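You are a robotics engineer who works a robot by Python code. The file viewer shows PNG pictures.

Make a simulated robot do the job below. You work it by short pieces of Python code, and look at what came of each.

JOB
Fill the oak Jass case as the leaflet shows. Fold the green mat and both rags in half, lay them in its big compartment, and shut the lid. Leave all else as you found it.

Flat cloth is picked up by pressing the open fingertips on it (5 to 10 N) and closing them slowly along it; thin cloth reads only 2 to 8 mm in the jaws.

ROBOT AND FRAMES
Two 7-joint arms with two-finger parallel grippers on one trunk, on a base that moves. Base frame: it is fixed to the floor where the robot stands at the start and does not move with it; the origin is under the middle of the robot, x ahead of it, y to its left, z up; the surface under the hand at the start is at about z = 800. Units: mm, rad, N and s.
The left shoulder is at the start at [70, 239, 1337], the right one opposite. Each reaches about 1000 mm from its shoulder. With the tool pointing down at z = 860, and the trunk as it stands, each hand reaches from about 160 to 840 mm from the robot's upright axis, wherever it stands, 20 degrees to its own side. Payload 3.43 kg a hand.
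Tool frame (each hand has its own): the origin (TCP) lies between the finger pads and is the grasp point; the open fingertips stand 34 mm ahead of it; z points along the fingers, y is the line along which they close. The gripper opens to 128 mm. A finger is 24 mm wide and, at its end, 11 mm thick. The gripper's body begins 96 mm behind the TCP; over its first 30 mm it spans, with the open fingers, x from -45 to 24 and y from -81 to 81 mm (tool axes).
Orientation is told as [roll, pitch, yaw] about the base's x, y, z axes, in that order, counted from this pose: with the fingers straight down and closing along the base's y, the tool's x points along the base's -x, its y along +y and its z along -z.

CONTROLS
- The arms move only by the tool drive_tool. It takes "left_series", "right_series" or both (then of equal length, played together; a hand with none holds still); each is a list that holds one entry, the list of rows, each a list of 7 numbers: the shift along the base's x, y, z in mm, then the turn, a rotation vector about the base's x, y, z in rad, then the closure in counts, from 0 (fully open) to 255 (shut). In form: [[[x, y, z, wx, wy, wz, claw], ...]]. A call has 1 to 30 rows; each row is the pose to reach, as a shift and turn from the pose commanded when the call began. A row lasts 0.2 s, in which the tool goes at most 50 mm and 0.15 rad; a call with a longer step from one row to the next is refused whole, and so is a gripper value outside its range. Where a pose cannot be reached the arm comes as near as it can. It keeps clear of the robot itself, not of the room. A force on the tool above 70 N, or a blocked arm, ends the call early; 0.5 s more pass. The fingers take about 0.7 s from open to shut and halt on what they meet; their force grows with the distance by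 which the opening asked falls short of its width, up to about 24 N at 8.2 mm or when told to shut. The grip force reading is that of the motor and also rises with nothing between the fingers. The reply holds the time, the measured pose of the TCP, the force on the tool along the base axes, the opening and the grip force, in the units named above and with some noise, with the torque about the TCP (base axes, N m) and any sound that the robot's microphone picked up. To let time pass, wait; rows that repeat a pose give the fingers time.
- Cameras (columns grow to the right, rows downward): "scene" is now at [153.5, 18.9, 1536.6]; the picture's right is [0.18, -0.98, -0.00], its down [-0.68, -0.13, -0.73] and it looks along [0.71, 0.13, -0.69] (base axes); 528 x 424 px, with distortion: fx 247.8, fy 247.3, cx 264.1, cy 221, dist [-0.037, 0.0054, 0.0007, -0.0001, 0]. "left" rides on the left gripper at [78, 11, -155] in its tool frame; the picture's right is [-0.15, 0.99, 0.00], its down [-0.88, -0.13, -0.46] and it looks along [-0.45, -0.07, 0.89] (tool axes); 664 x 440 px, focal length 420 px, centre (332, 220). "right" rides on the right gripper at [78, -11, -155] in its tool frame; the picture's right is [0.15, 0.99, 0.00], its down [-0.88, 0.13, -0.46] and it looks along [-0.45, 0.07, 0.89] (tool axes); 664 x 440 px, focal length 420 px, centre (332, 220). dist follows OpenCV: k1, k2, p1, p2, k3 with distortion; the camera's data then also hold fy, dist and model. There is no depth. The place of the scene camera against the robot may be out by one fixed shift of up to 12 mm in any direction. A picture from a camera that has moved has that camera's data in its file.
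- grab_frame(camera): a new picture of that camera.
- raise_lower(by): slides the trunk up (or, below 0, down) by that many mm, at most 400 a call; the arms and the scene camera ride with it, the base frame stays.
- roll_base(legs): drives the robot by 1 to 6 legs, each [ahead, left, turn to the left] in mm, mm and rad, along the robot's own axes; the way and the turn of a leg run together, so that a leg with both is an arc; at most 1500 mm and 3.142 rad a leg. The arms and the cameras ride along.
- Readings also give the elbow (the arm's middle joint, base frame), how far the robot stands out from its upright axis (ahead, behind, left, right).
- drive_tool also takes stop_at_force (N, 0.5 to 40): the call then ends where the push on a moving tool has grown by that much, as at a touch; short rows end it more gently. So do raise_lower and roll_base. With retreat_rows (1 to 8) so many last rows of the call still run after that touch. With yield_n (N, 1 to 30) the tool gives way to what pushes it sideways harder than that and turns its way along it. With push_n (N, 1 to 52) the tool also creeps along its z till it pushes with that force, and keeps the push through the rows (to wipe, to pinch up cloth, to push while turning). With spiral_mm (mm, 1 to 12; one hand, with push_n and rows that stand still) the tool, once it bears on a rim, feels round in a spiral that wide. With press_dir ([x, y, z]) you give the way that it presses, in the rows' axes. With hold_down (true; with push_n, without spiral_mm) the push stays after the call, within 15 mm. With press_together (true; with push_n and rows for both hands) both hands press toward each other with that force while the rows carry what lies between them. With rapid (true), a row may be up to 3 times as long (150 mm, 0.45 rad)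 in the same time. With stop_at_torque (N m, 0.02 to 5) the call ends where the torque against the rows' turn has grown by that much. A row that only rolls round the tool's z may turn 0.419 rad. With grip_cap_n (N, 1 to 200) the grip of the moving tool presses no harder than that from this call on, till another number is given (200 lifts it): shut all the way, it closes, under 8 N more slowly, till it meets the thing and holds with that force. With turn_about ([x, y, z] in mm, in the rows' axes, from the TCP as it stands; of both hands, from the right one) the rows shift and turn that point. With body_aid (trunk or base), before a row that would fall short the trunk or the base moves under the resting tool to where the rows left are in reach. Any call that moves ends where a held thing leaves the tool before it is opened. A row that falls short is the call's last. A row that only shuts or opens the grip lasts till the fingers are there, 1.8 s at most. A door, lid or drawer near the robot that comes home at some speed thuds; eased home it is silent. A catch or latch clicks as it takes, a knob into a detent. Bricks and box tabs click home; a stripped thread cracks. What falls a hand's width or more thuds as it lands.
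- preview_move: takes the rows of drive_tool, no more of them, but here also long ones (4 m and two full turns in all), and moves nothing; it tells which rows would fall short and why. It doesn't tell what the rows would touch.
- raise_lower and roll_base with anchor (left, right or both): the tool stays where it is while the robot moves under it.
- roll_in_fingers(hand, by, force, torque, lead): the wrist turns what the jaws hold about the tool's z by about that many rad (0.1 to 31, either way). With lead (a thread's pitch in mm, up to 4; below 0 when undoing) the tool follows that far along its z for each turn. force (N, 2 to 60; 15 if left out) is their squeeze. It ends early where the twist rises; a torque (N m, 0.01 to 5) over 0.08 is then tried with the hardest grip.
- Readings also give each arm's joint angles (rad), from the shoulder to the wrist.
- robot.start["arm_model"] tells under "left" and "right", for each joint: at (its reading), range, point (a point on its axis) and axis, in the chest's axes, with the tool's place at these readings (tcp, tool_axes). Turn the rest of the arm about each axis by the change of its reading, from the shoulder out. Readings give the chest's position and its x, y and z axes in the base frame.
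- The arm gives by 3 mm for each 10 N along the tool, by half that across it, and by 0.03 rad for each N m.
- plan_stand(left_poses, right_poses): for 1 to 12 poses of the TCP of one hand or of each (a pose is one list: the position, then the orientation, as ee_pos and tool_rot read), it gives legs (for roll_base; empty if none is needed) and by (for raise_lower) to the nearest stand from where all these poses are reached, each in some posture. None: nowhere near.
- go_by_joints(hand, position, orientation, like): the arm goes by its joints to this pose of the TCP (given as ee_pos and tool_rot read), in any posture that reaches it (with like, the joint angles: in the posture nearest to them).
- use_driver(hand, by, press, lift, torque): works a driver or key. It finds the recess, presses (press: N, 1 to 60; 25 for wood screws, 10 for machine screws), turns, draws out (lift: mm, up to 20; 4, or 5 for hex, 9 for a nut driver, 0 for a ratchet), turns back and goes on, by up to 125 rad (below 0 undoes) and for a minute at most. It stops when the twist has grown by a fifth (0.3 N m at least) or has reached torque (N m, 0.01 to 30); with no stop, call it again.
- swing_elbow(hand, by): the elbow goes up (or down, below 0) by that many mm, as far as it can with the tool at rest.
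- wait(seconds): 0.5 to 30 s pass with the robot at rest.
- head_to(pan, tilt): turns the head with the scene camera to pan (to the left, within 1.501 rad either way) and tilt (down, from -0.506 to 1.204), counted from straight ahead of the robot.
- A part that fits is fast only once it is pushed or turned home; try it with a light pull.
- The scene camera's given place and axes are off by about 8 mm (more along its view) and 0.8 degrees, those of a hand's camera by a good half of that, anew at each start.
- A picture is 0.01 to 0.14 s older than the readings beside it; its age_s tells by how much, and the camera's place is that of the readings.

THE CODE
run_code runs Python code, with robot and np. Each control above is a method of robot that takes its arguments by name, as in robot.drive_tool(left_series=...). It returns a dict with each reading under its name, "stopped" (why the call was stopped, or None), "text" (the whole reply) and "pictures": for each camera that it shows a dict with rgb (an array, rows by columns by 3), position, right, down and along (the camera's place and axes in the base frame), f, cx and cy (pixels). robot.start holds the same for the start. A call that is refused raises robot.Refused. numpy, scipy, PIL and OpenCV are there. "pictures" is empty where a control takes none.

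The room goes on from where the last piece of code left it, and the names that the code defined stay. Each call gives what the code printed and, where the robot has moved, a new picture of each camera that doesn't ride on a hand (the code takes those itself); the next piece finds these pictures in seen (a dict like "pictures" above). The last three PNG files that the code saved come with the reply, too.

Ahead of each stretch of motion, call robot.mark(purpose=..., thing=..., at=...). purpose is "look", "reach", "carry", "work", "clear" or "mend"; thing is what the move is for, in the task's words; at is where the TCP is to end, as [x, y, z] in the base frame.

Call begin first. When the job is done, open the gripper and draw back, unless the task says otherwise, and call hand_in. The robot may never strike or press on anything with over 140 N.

Request:
begin()

```text
The code runs in /workdir/runs/start0.
clock: 0.0
left_ee_pos: [578.3, 325.7, 1224.9]
left_tool_rot: [-0.002, 0.002, 0.002]
left_contact_force: [0.0, 0.0, 0.0]
left_torque: [0.0, 0.0, 0.0]
left_width: 127.9
left_gripper_force: 0.0
left_joint angles: [1.845, 0.935, -1.611, 1.822, 1.773, -1.703, 0.899]
left_elbow: [340.0, 565.0, 1412.0]
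right_ee_pos: [497.5, -158.8, 1257.0]
right_tool_rot: [0.0, 0.002, 0.0]
right_contact_force: [0.0, 0.0, 0.0]
right_torque: [0.0, 0.0, 0.0]
right_width: 127.9
right_gripper_force: 0.0
right_joint angles: [2.22, 0.635, -1.953, 2.058, -1.101, 1.372, -1.869]
right_elbow: [366.0, -469.0, 1546.0]
trunk travel left (down, up): [-817.0, 123.0]
robot x, y, heading: [0.0, 1.6, 0.003]
stands out: [630.0, 300.0, 640.0, 550.0]
chest position: [5.2, 0.8, 1336.6]
chest axes: [[1.0, 0.0, -0.0039], [0.0, 1.0, -0.0006], [0.0039, 0.0006, 1.0]]
head pan, tilt: [0.183, 0.754]
at 0 s; pictures: scene
```

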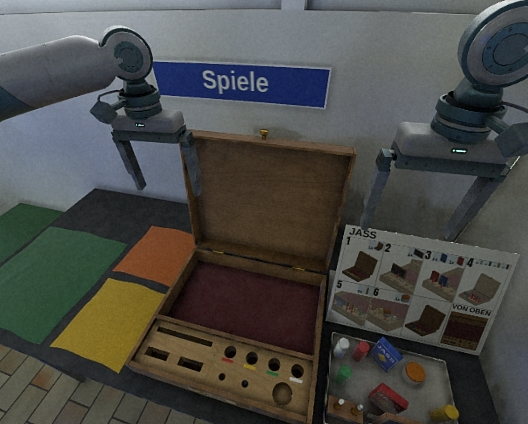

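```python
from PIL import Image
import json, os
print(robot.start.keys())
print(robot.start['arm_model'])
def save(p, name, s=1):
    im=Image.fromarray(p['rgb'])
    if s!=1: im=im.resize((im.width*s, im.height*s), Image.LANCZOS)
    im.save(name)
P={}
for c in ['scene','left','right']:
    r=robot.grab_frame(camera=c)
    p=r['pictures'][c]; P[c]=p
    print(c,{k:v for k,v in p.items() if k!='rgb'})
    save(p,f'{c}0.png',3 if c=='scene' else 2)
print(os.getcwd(), os.listdir('.'))
```

```text
dict_keys(['stopped', 'text', 'clock', 'left_ee_pos', 'left_tool_rot', 'left_contact_force', 'left_torque', 'left_width', 'left_gripper_force', 'left_joint angles', 'left_elbow', 'right_ee_pos', 'right_tool_rot', 'right_contact_force', 'right_torque', 'right_width', 'right_gripper_force', 'right_joint angles', 'right_elbow', 'trunk travel left (down, up)', 'robot x, y, heading', 'stands out', 'chest position', 'chest axes', 'head pan, tilt', 'pictures', 'arm_model'])
{'left': {'at': [1.84534, 0.93567, -1.61024, 1.82143, 1.77273, -1.70379, 0.89815], 'range': [[-1.15192, 2.96706], [-0.40143, 2.56563], [-2.56563, 2.56563], [0.03491, 2.51327], [-2.86234, 2.86234], [-2.00713, 2.00713], [-3.00197, 3.00197]], 'point': [[64.8, 162.5, 0.7], [64.8, 238.7, 0.8], [138.1, 342.1, 21.8], [334.8, 564.2, 76.8], [425.7, 501.4, 98.1], [567.2, 324.2, 129.4], [567.6, 324.3, 74.4]], 'axis': [[0.0, -1.0, -0.0006], [-0.2749, -0.0005, 0.9615], [-0.5704, -0.8049, -0.1635], [0.2442, 0.0239, -0.9694], [-0.6182, 0.7741, -0.1366], [-0.7809, -0.6246, -0.0052], [-0.0066, -0.0001, 1.0]], 'slides': [False, False, False, False, False, False, False], 'tcp': [568.8, 324.3, -106.6], 'tool_axes': [[-1.0, -0.002, -0.0066], [-0.002, 1.0, 0.0], [0.0066, 0.0001, -1.0]]}, 'right': {'at': [2.21971, 0.63547, -1.9532, 2.05687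, -1.10078, 1.3727, -1.86837], 'range': [[-1.15192, 2.96706], [-0.40143, 2.56563], [-2.56563, 2.56563], [0.03491, 2.51327], [-2.86234, 2.86234], [-2.00713, 2.00713], [-3.00197, 3.00197]], 'point': [[64.8, -164.0, 0.5], [64.8, -240.2, 0.5], [147.0, -316.5, 63.3], [360.3, -470.2, 211.0], [420.0, -375.0, 204.8], [486.0, -160.4, 160.3], [486.4, -160.4, 105.3]], 'axis': [[0.0, -1.0, -0.0006], [0.6074, 0.0005, -0.7944], [0.6393, -0.5939, 0.4885], [-0.3876, 0.2998, 0.8717], [0.2885, 0.9376, -0.1942], [-0.9561, 0.2929, -0.0064], [0.0069, 0.0008, -1.0]], 'slides': [False, False, False, False, False, False, False], 'tcp': [487.7, -160.2, -75.7], 'tool_axes': [[-1.0, -0.0004, -0.0069], [-0.0004, 1.0, 0.0008], [0.0069, 0.0008, -1.0]]}}
scene {'position': array([ 153.5,   18.9, 1536.6]), 'right': array([ 1.820e-01, -9.833e-01, -2.000e-04]), 'down': array([-0.6761, -0.1251, -0.7261]), 'along': array([ 0.714 ,  0.1323, -0.6876]), 'f': 247.8, 'cx': 264.1, 'cy': 221.0, 'fy': 247.3, 'dist': array([-0.037 ,  0.0054,  0.0007, -0.0001,  0.    ]), 'model': 'radial', 'age_s': 0.045}
left {'position': array([ 500.5,  336.9, 1380.3]), 'right': array([ 0.1457,  0.9893, -0.0013]), 'down': array([ 0.8812, -0.1292,  0.4546]), 'along': array([ 0.4496, -0.0675, -0.8907]), 'f': 420.3, 'cx': 332.0, 'cy': 220.0, 'age_s': 0.041}
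right {'position': array([ 420.6, -169.9, 1411.9]), 'right': array([-1.457e-01,  9.894e-01, -1.000e-04]), 'down': array([0.8812, 0.1298, 0.4547]), 'along': array([ 0.4498,  0.0661, -0.8907]), 'f': 420.3, 'cx': 332.0, 'cy': 220.0, 'age_s': 0.051}
/workdir/runs/start0 ['now.json', '.link', 'left0.png', '.new', '.mark', '.shown', 'right0.png', 'scene0.png', 'printed.txt', 'pics']
at 0 s; pictures: scene0.png, left0.png, right0.png
```

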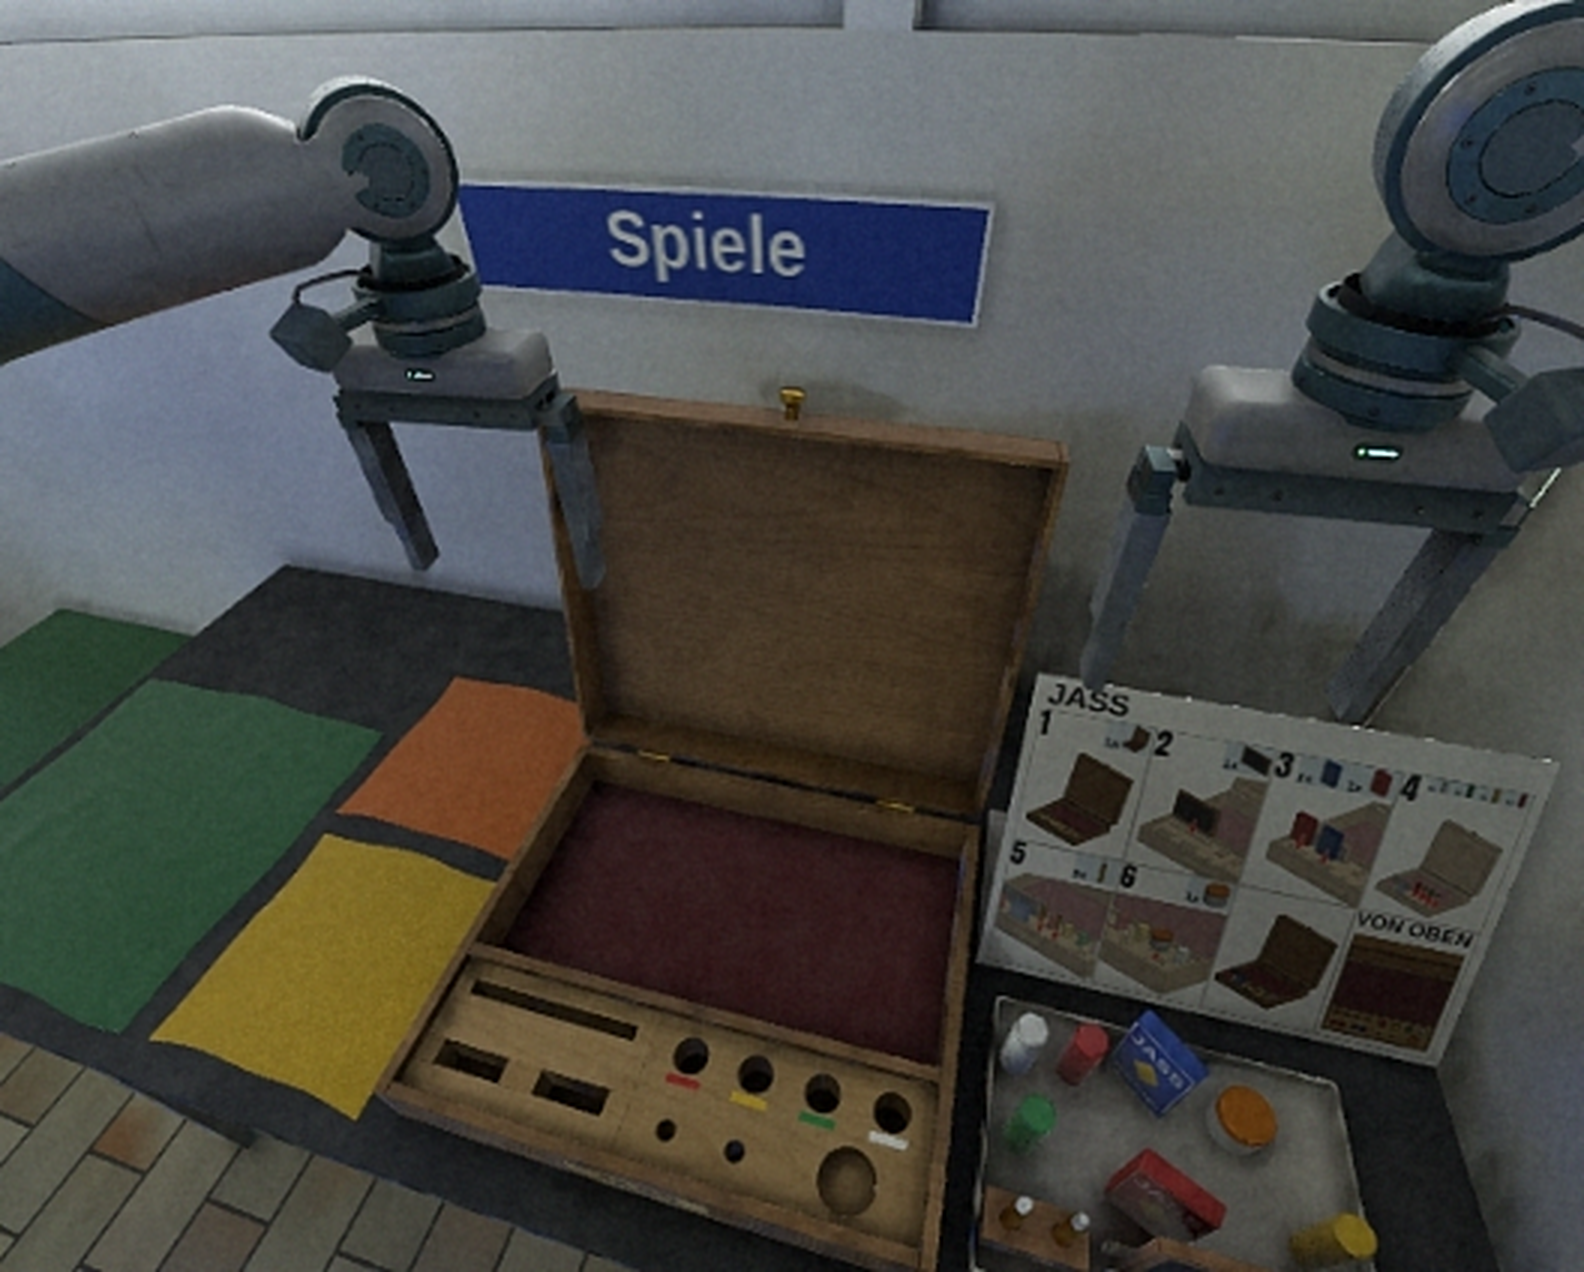

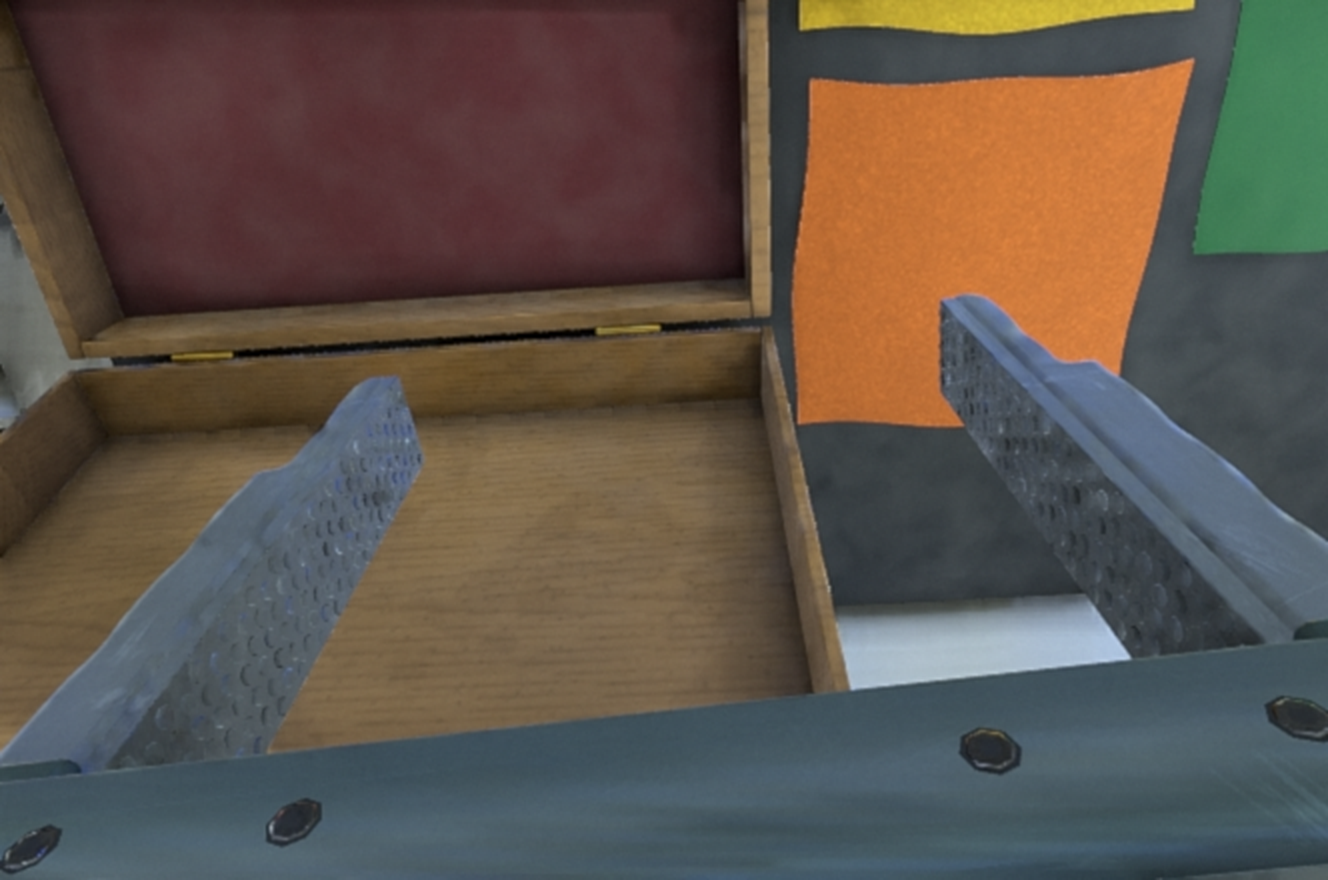

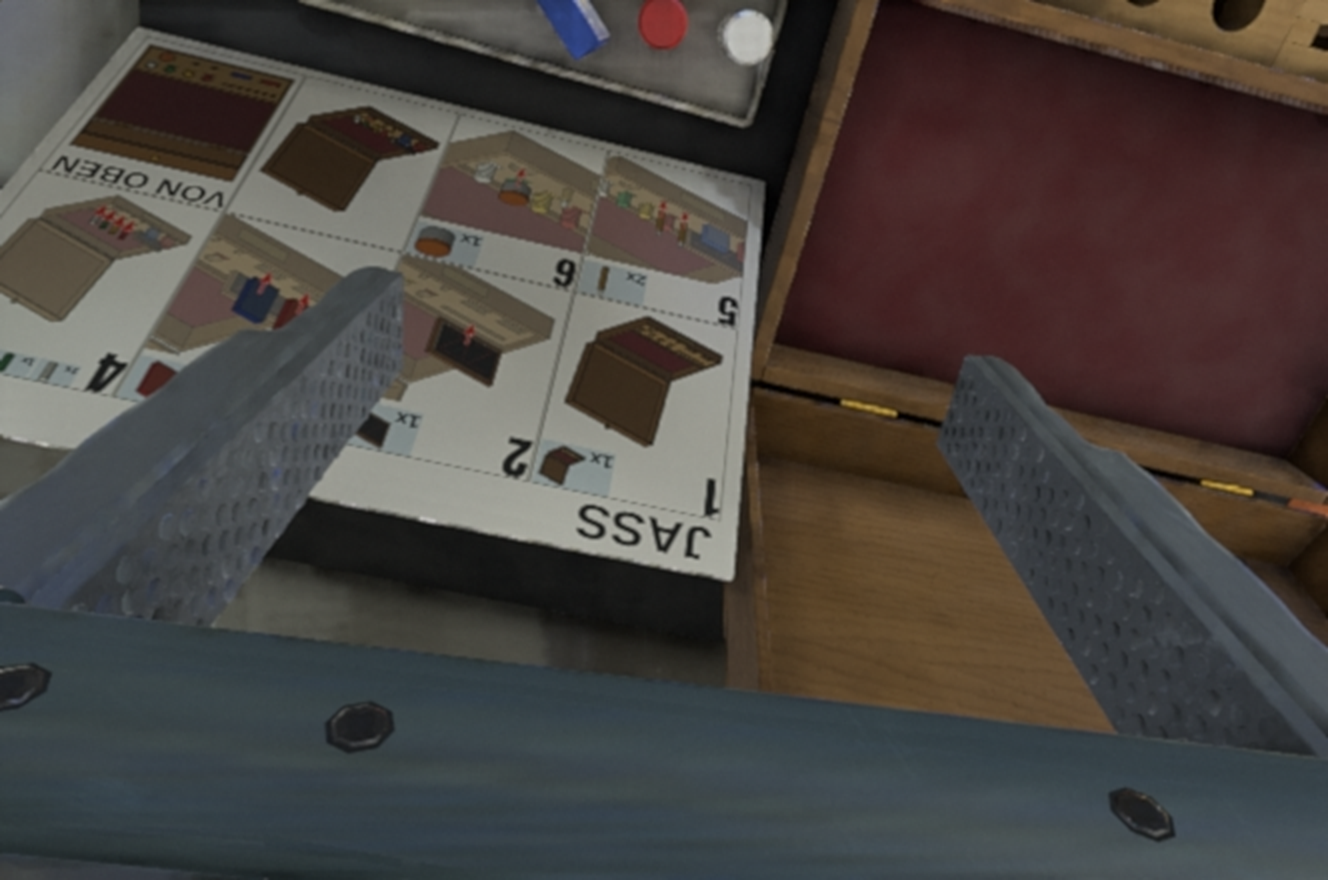

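```python
import cv2
def grab(c,n=1):
    ps=[robot.grab_frame(camera=c)['pictures'][c] for _ in range(n)]
    p=dict(ps[-1]); p['rgb']=np.mean([q['rgb'].astype(np.float32) for q in ps],0).round().astype(np.uint8)
    return p
def crop(p,box,name,s=4,rot=0,gain=1.0,gamma=1.0):
    a=p['rgb'] if isinstance(p,dict) else p
    a=(255*np.clip(a.astype(float)*gain/255,0,1)**gamma).astype(np.uint8)
    im=Image.fromarray(a).crop(box)
    im=im.resize((int(im.width*s),int(im.height*s)),Image.BICUBIC)
    if rot: im=im.rotate(rot,expand=True)
    im.save(name)
S0=grab('scene',8); R0=grab('right',8); L0=grab('left',4)
crop(S0,(320,215,528,365),'a.png',7,gain=1.5)
crop(R0,(0,0,400,300),'b.png',4,rot=180,gain=1.3)
```

```text
at 0 s; pictures: a.png, b.png
```

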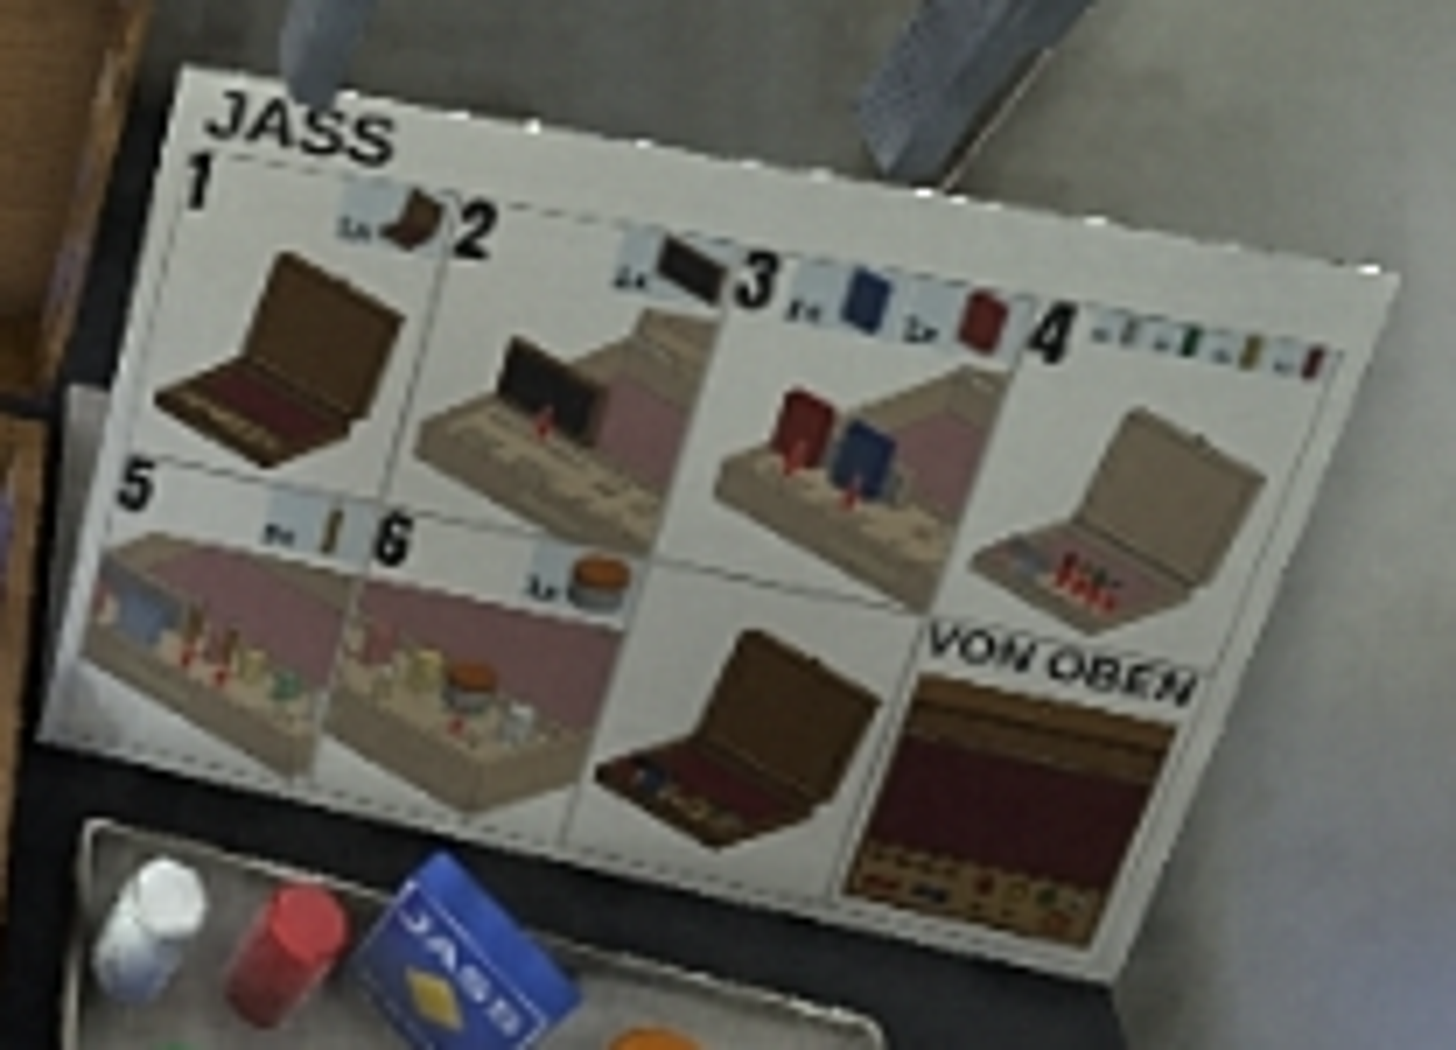

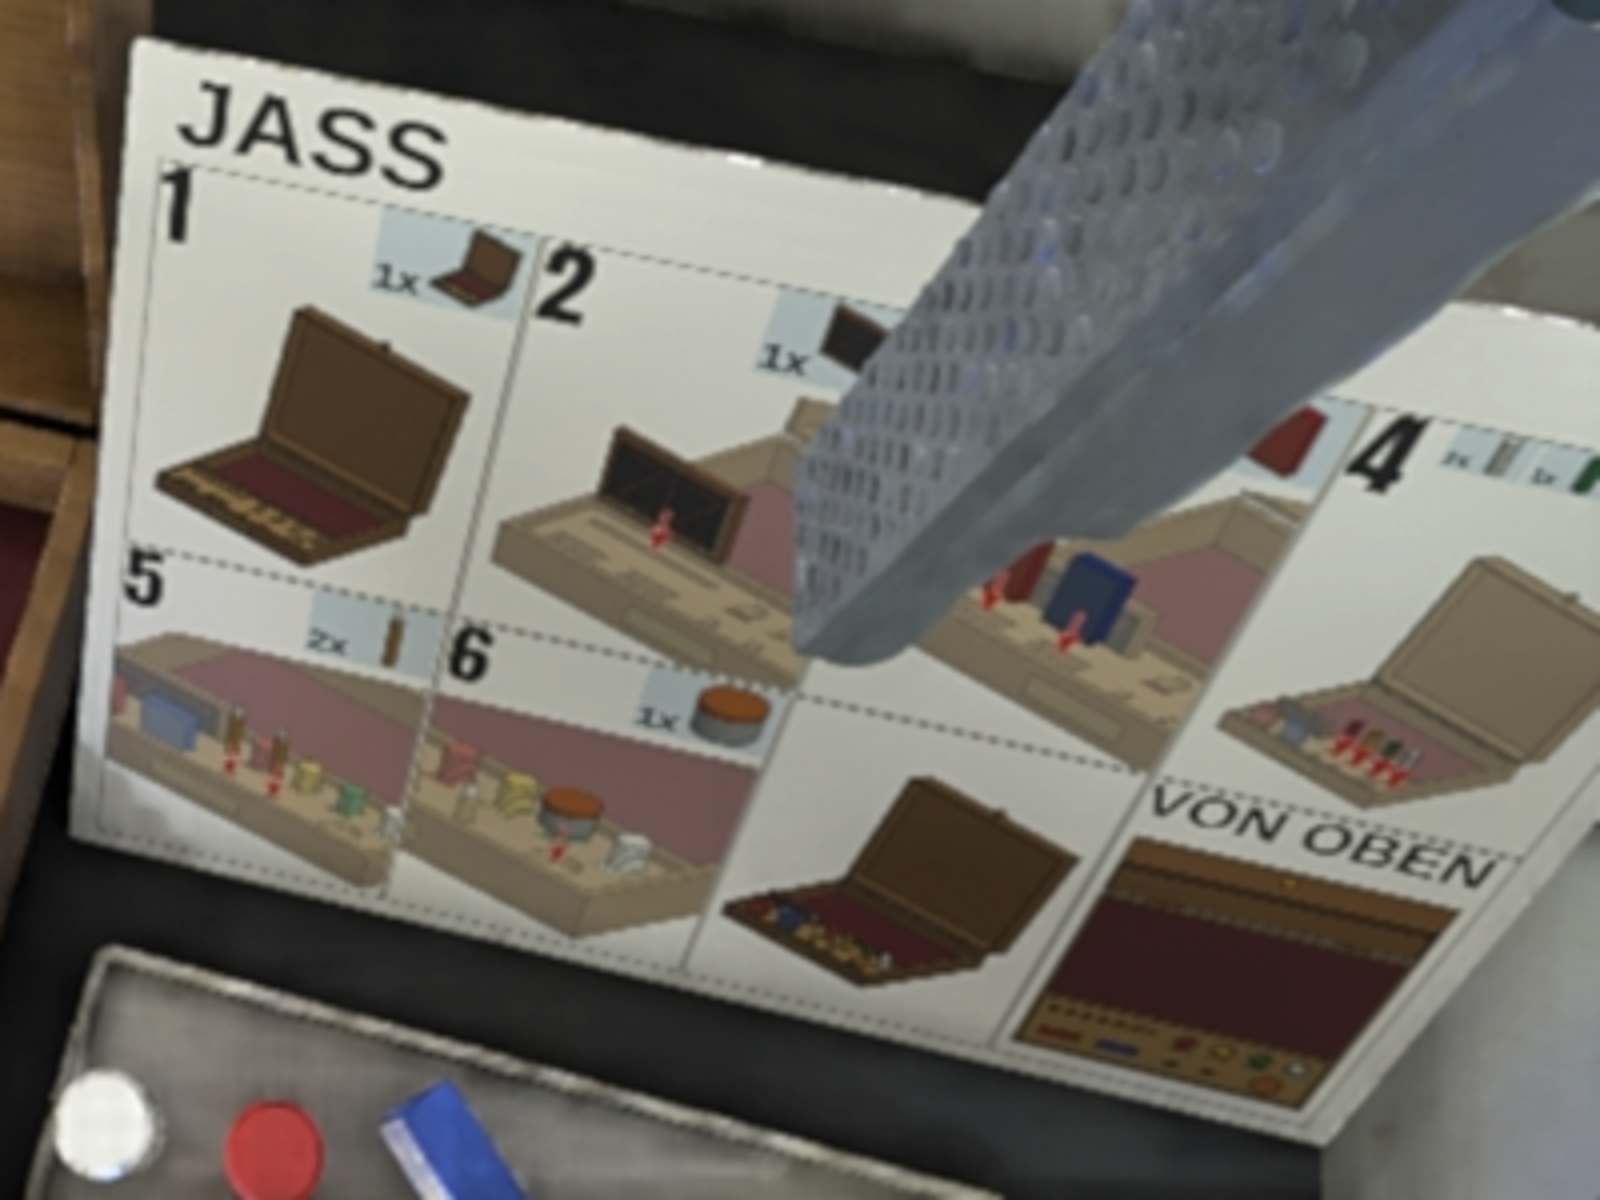

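```python
robot.mark(purpose="look",thing="tray with the Jass things",at=[497.5,-158.8,1257.0])
r=robot.head_to(pan=-0.25,tilt=1.15)
print(r['text'])
S1=grab('scene',8)
print({k:v for k,v in S1.items() if k!='rgb'})
crop(S1,(0,0,528,424),'a.png',3,gain=1.3)
```

```text
clock: 1.3
left_ee_pos: [578.2, 325.6, 1224.5]
left_tool_rot: [-0.002, 0.002, 0.002]
left_contact_force: [0.1, 0.2, -0.4]
left_torque: [-0.02, 0.02, 0.0]
left_width: 127.9
left_gripper_force: 0.1
left_joint angles: [1.845, 0.935, -1.609, 1.822, 1.773, -1.703, 0.899]
left_elbow: [340.0, 565.0, 1412.0]
right_ee_pos: [497.8, -158.7, 1256.8]
right_tool_rot: [0.0, 0.002, 0.0]
right_contact_force: [-0.1, 0.2, 0.1]
right_torque: [-0.02, -0.01, -0.01]
right_width: 127.9
right_gripper_force: 0.0
right_joint angles: [2.218, 0.635, -1.953, 2.056, -1.1, 1.374, -1.869]
right_elbow: [367.0, -469.0, 1546.0]
trunk travel left (down, up): [-817.0, 123.0]
robot x, y, heading: [0.0, 1.6, 0.003]
stands out: [640.0, 300.0, 640.0, 550.0]
chest position: [5.3, 0.8, 1336.6]
chest axes: [[1.0, 0.0, -0.0039], [0.0, 1.0, -0.0006], [0.0039, 0.0006, 1.0]]
head pan, tilt: [-0.248, 1.148]
{'position': array([ 122.7,  -16. , 1503.2]), 'right': array([-0.2456, -0.9694,  0.0016]), 'down': array([-0.8859,  0.2238, -0.4063]), 'along': array([ 0.3935, -0.1012, -0.9137]), 'f': 247.8, 'cx': 264.1, 'cy': 221.0, 'fy': 247.3, 'dist': array([-0.037 ,  0.0054,  0.0007, -0.0001,  0.    ]), 'model': 'radial', 'age_s': 0.036}
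at 1 s; pictures: scene, a.png
```

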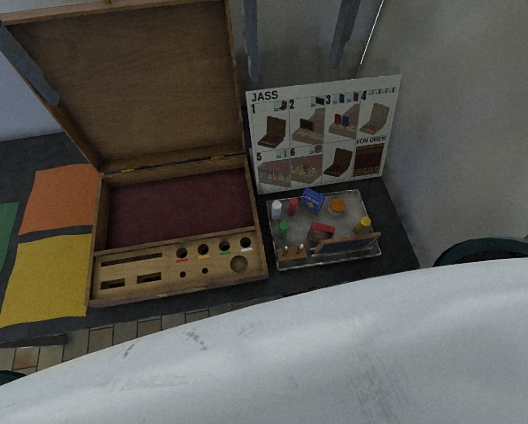

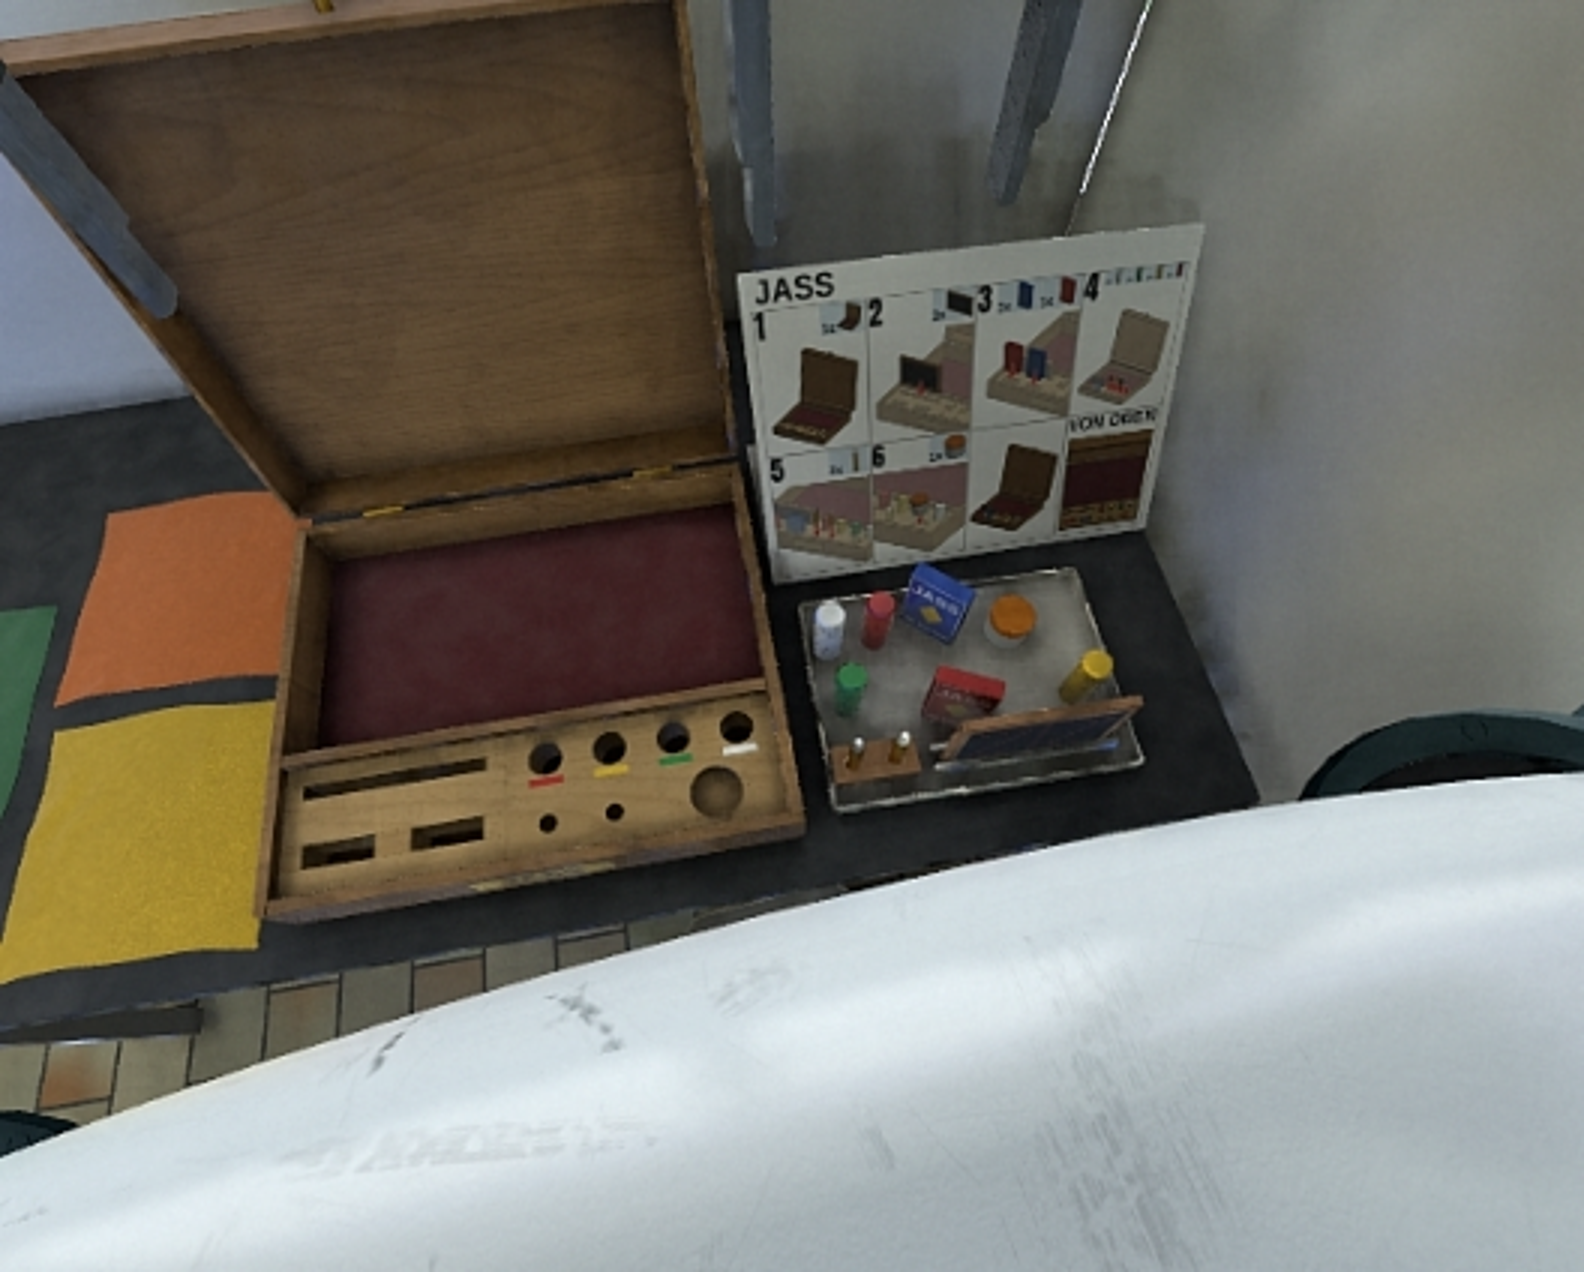

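```python
crop(S1,(255,175,395,280),'b.png',10,gain=1.7)
robot.mark(purpose="look",thing="green mat and rags",at=[578.3,325.7,1224.9])
r=robot.head_to(pan=0.85,tilt=0.9)
S2=grab('scene',8)
print({k:v for k,v in S2.items() if k!='rgb'})
crop(S2,(0,0,528,424),'a.png',3,gain=1.3)
```

```text
{'position': array([ 115.1,   68. , 1522.9]), 'right': array([ 0.7502, -0.6613, -0.0026]), 'down': array([-0.5209, -0.5885, -0.6183]), 'along': array([ 0.4074,  0.4652, -0.7859]), 'f': 247.8, 'cx': 264.1, 'cy': 221.0, 'fy': 247.3, 'dist': array([-0.037 ,  0.0054,  0.0007, -0.0001,  0.    ]), 'model': 'radial', 'age_s': 0.034}
at 3 s; pictures: scene, b.png, a.png
```

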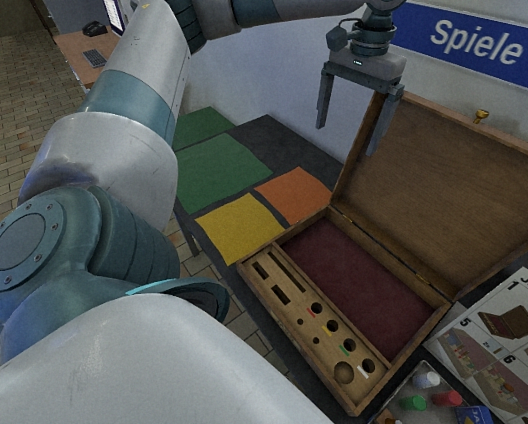

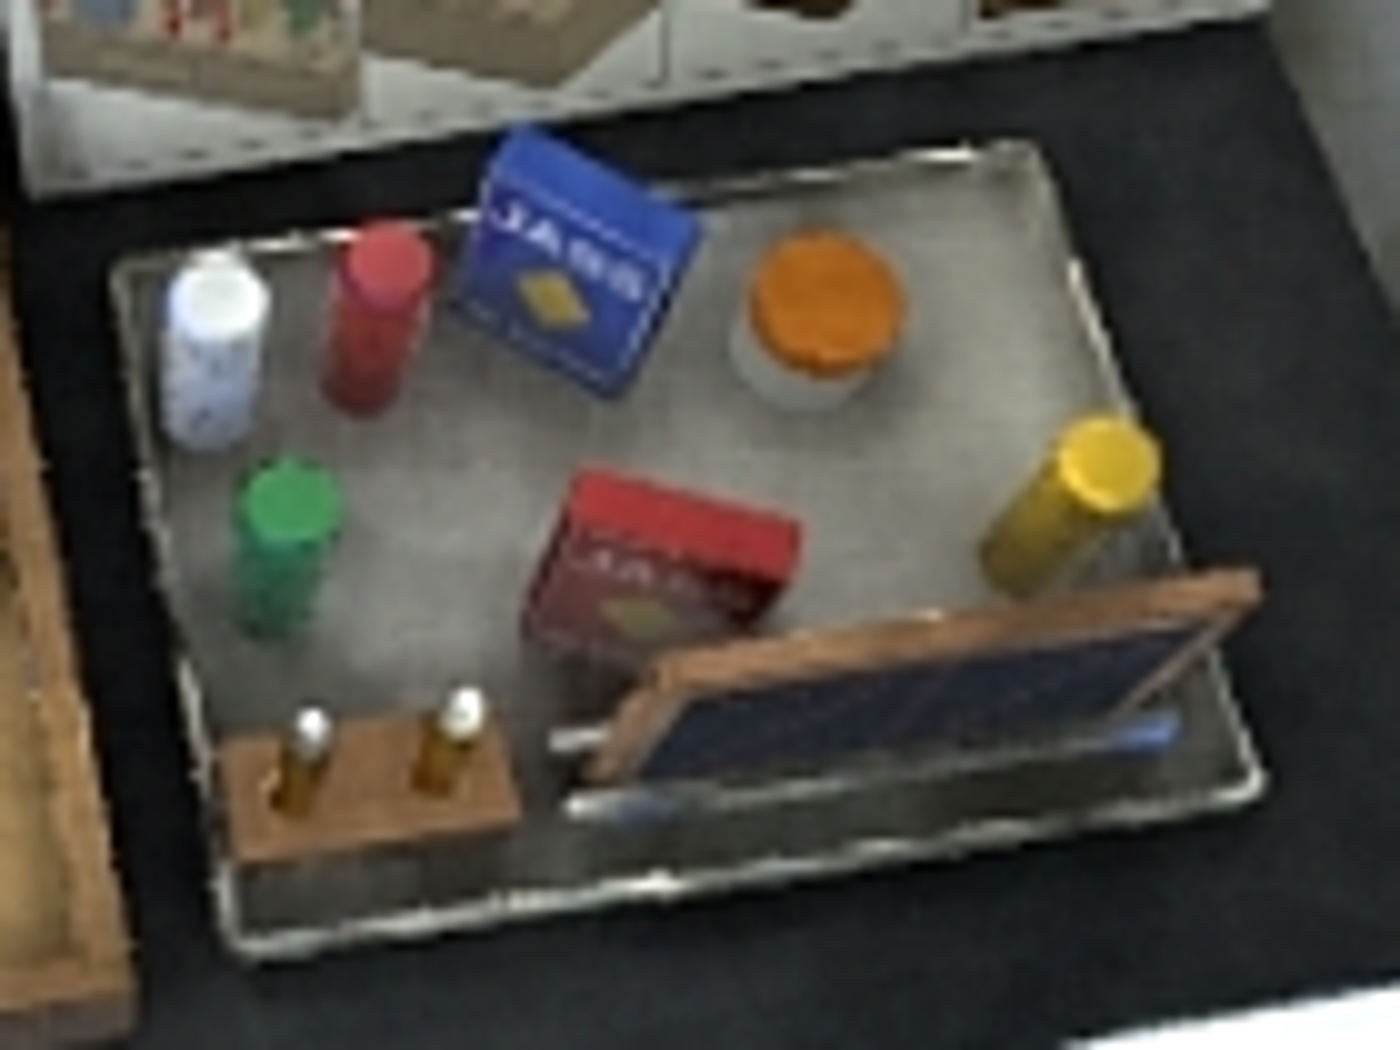

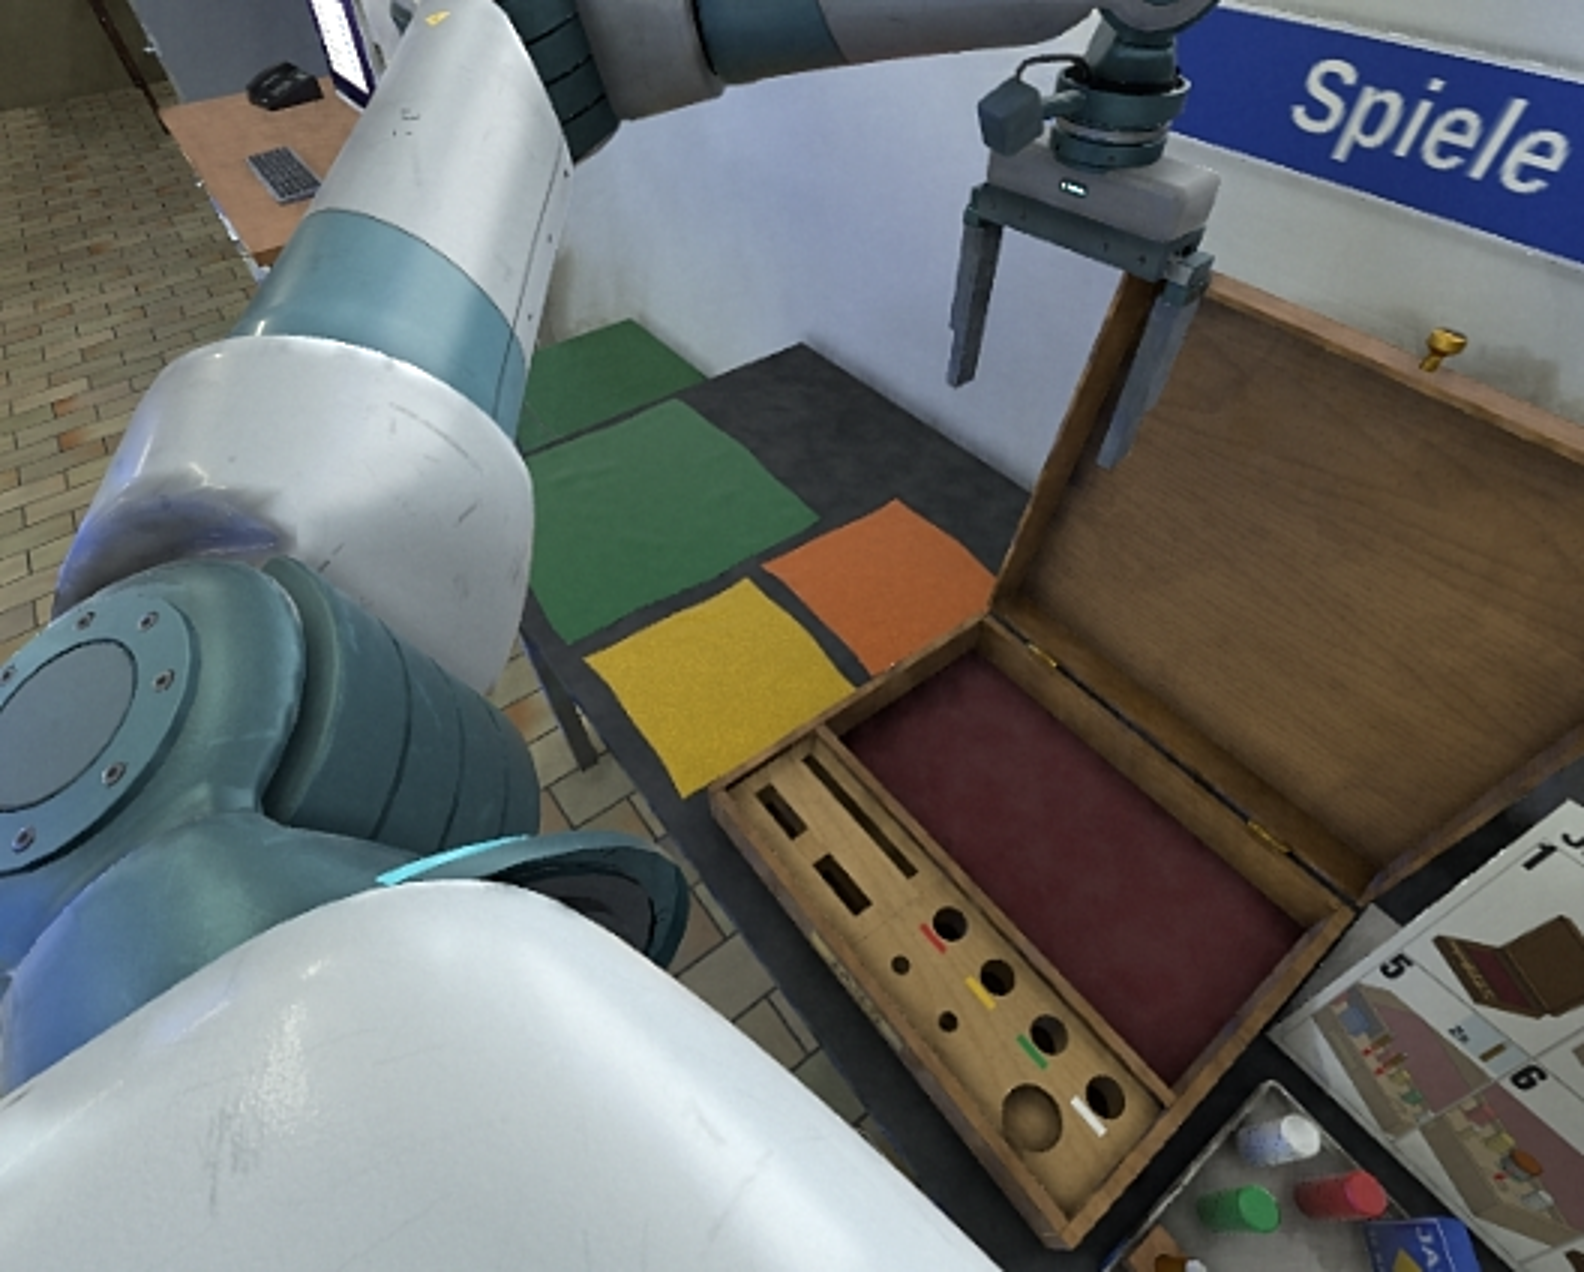

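```python
from scipy.spatial.transform import Rotation as Rot
def Kd(p):
    K=np.array([[p['f'],0,p['cx']],[0,p.get('fy',p['f']),p['cy']],[0,0,1.]])
    return K,np.array(p.get('dist',np.zeros(5)),float)
def Rc(p):
    M=np.array([p['right'],p['down'],p['along']],float)
    U,_,Vt=np.linalg.svd(M); return U@Vt
def ray(p,u,v):
    K,d=Kd(p)
    x,y=cv2.undistortPoints(np.array([[[u,v]]],float),K,d)[0,0]
    w=Rc(p).T@np.array([x,y,1.]); return w/np.linalg.norm(w)
def onz(p,u,v,z):
    w=ray(p,u,v); o=np.array(p['position'],float); return o+w*(z-o[2])/w[2]
def proj(p,X):
    X=np.atleast_2d(np.array(X,float)); K,d=Kd(p)
    c=(X-p['position'])@Rc(p).T
    x=c[:,0]/c[:,2]; y=c[:,1]/c[:,2]; r2=x*x+y*y
    k=1+d[0]*r2+d[1]*r2**2+d[4]*r2**3
    xd=x*k+2*d[2]*x*y+d[3]*(r2+2*x*x); yd=y*k+d[2]*(r2+2*y*y)+2*d[3]*x*y
    return np.stack([K[0,0]*xd+K[0,2],K[1,1]*yd+K[1,2]],1)
def tri(obs):
    A=np.zeros((3,3));b=np.zeros(3)
    for p,u,v in obs:
        w=ray(p,u,v);M=np.eye(3)-np.outer(w,w);A+=M;b+=M@p['position']
    X=np.linalg.solve(A,b)
    return X.round(1),[np.round(proj(p,X)[0]-[u,v],1).tolist() for p,u,v in obs]
def ortho(p,z,xr,yr,name=None,s=2,grid=50,gain=1.3):
    xs=np.arange(xr[1],xr[0],-1/s); ys=np.arange(yr[1],yr[0],-1/s)
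    X,Y=np.meshgrid(xs,ys,indexing='ij')
    uv=proj(p,np.stack([X.ravel(),Y.ravel(),np.full(X.size,z)],1)).reshape(*X.shape,2).astype(np.float32)
    im=cv2.remap(p['rgb'],uv[...,0],uv[...,1],cv2.INTER_CUBIC)
    im=np.clip(im.astype(float)*gain,0,255).astype(np.uint8)
    if grid:
        ov=im.copy()
        for x in np.arange(np.ceil(xr[0]/grid)*grid,xr[1],grid):
            r=int(round((xr[1]-x)*s)); cv2.line(ov,(0,r),(im.shape[1],r),(0,255,255),1)
        for y in np.arange(np.ceil(yr[0]/grid)*grid,yr[1],grid):
            c=int(round((yr[1]-y)*s)); cv2.line(ov,(c,0),(c,im.shape[0]),(0,255,255),1)
        im=(0.65*im+0.35*ov).astype(np.uint8)
        for x in np.arange(np.ceil(xr[0]/grid)*grid,xr[1],grid):
            r=int(round((xr[1]-x)*s)); cv2.putText(im,str(int(x)),(2,r-2),0,0.45,(255,255,0),1)
        for y in np.arange(np.ceil(yr[0]/grid)*grid,yr[1],grid):
            c=int(round((yr[1]-y)*s)); cv2.putText(im,str(int(y)),(c+2,12),0,0.45,(255,255,0),1)
    if name: Image.fromarray(im).save(name)
    return im
print('orange corner near-left',tri([(S0,338/3,812/3),(S2,763/3,565/3),(L0,1193/2,60/2)]))
print('mat far right',tri([(S0,382/3,731/3),(S2,818/3,519/3),(L0,1195/2,253/2)]))
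print('hinge L',tri([(S0,654/3,757/3),(S1,382/3,511/3),(L0,628/2,329/2),(R0,1226/2,488/2)]))
print('hinge R',tri([(S0,895/3,806/3),(S1,652/3,472/3),(L0,202/2,356/2),(R0,868/2,408/2)]))
print('white top',tri([(S0,1030/3,1028/3),(S1,830/3,614/3),(R0,747/2,37/2)]))
print('red top',tri([(S0,1090/3,1040/3),(S1,881/3,604/3),(R0,663/2,23/2)]))
print('green hole',tri([(S0,822/3,1093/3),(S1,673/3,738/3),(S2,1049/3,1034/3)]))
print('knob',tri([(S0,792/3,397/3),(S2,1447/3,341/3)]))
print('leaflet TL',tri([(S0,1038/3,673/3),(S1,738/3,273/3),(R0,733/2,580/2)]))
print('leaflet BR',tri([(S0,1438/3,1064/3),(S1,1144/3,529/3),(R0,138/2,29/2)]))
ortho(S0,800,(150,950),(-550,1100),'a.png',1)
ortho(S1,800,(150,950),(-550,1100),'b.png',1)
ortho(S2,800,(150,950),(-550,1100),'c.png',1)
```

```text
orange corner near-left (array([578.7, 668.2, 782.3]), [[0.5, -1.5], [-1.4, 0.5], [-2.6, 0.6]])
mat far right (array([709.6, 691.4, 778.6]), [[0.5, -0.7], [-0.7, 0.2], [-0.6, -0.2]])
hinge L (array([672.8, 285.8, 865.5]), [[-1.8, -2.1], [0.3, -0.3], [-1.2, -3.4], [-4.8, -2.0]])
hinge R (array([651.7,   4.4, 863.7]), [[-2.4, -1.2], [-0.3, 0.0], [-2.8, -2.8], [-5.4, 0.0]])
white top (array([ 422.7, -127.9,  898.6]), [[-1.7, -1.8], [-0.3, -0.0], [-3.8, -4.6]])
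red top (array([ 422. , -175.9,  897.8]), [[-2.1, -2.0], [-0.6, -0.1], [-5.1, -5.5]])
green hole (array([335.9,  31.3, 916. ]), [[-0.6, -0.7], [-0.1, -0.8], [-0.4, 1.5]])
knob (array([ 713.4,  124.1, 1290.1]), [[-0.5, -1.0], [-0.1, 1.5]])
leaflet TL (array([ 649.2, -105. , 1088. ]), [[-0.8, -1.0], [0.1, -0.4], [-1.7, -3.5]])
leaflet BR (array([ 474.6, -499.4,  833.5]), [[-3.9, -0.5], [-0.2, -0.6], [-8.0, -4.1]])
at 3 s; pictures: a.png, b.png, c.png
```

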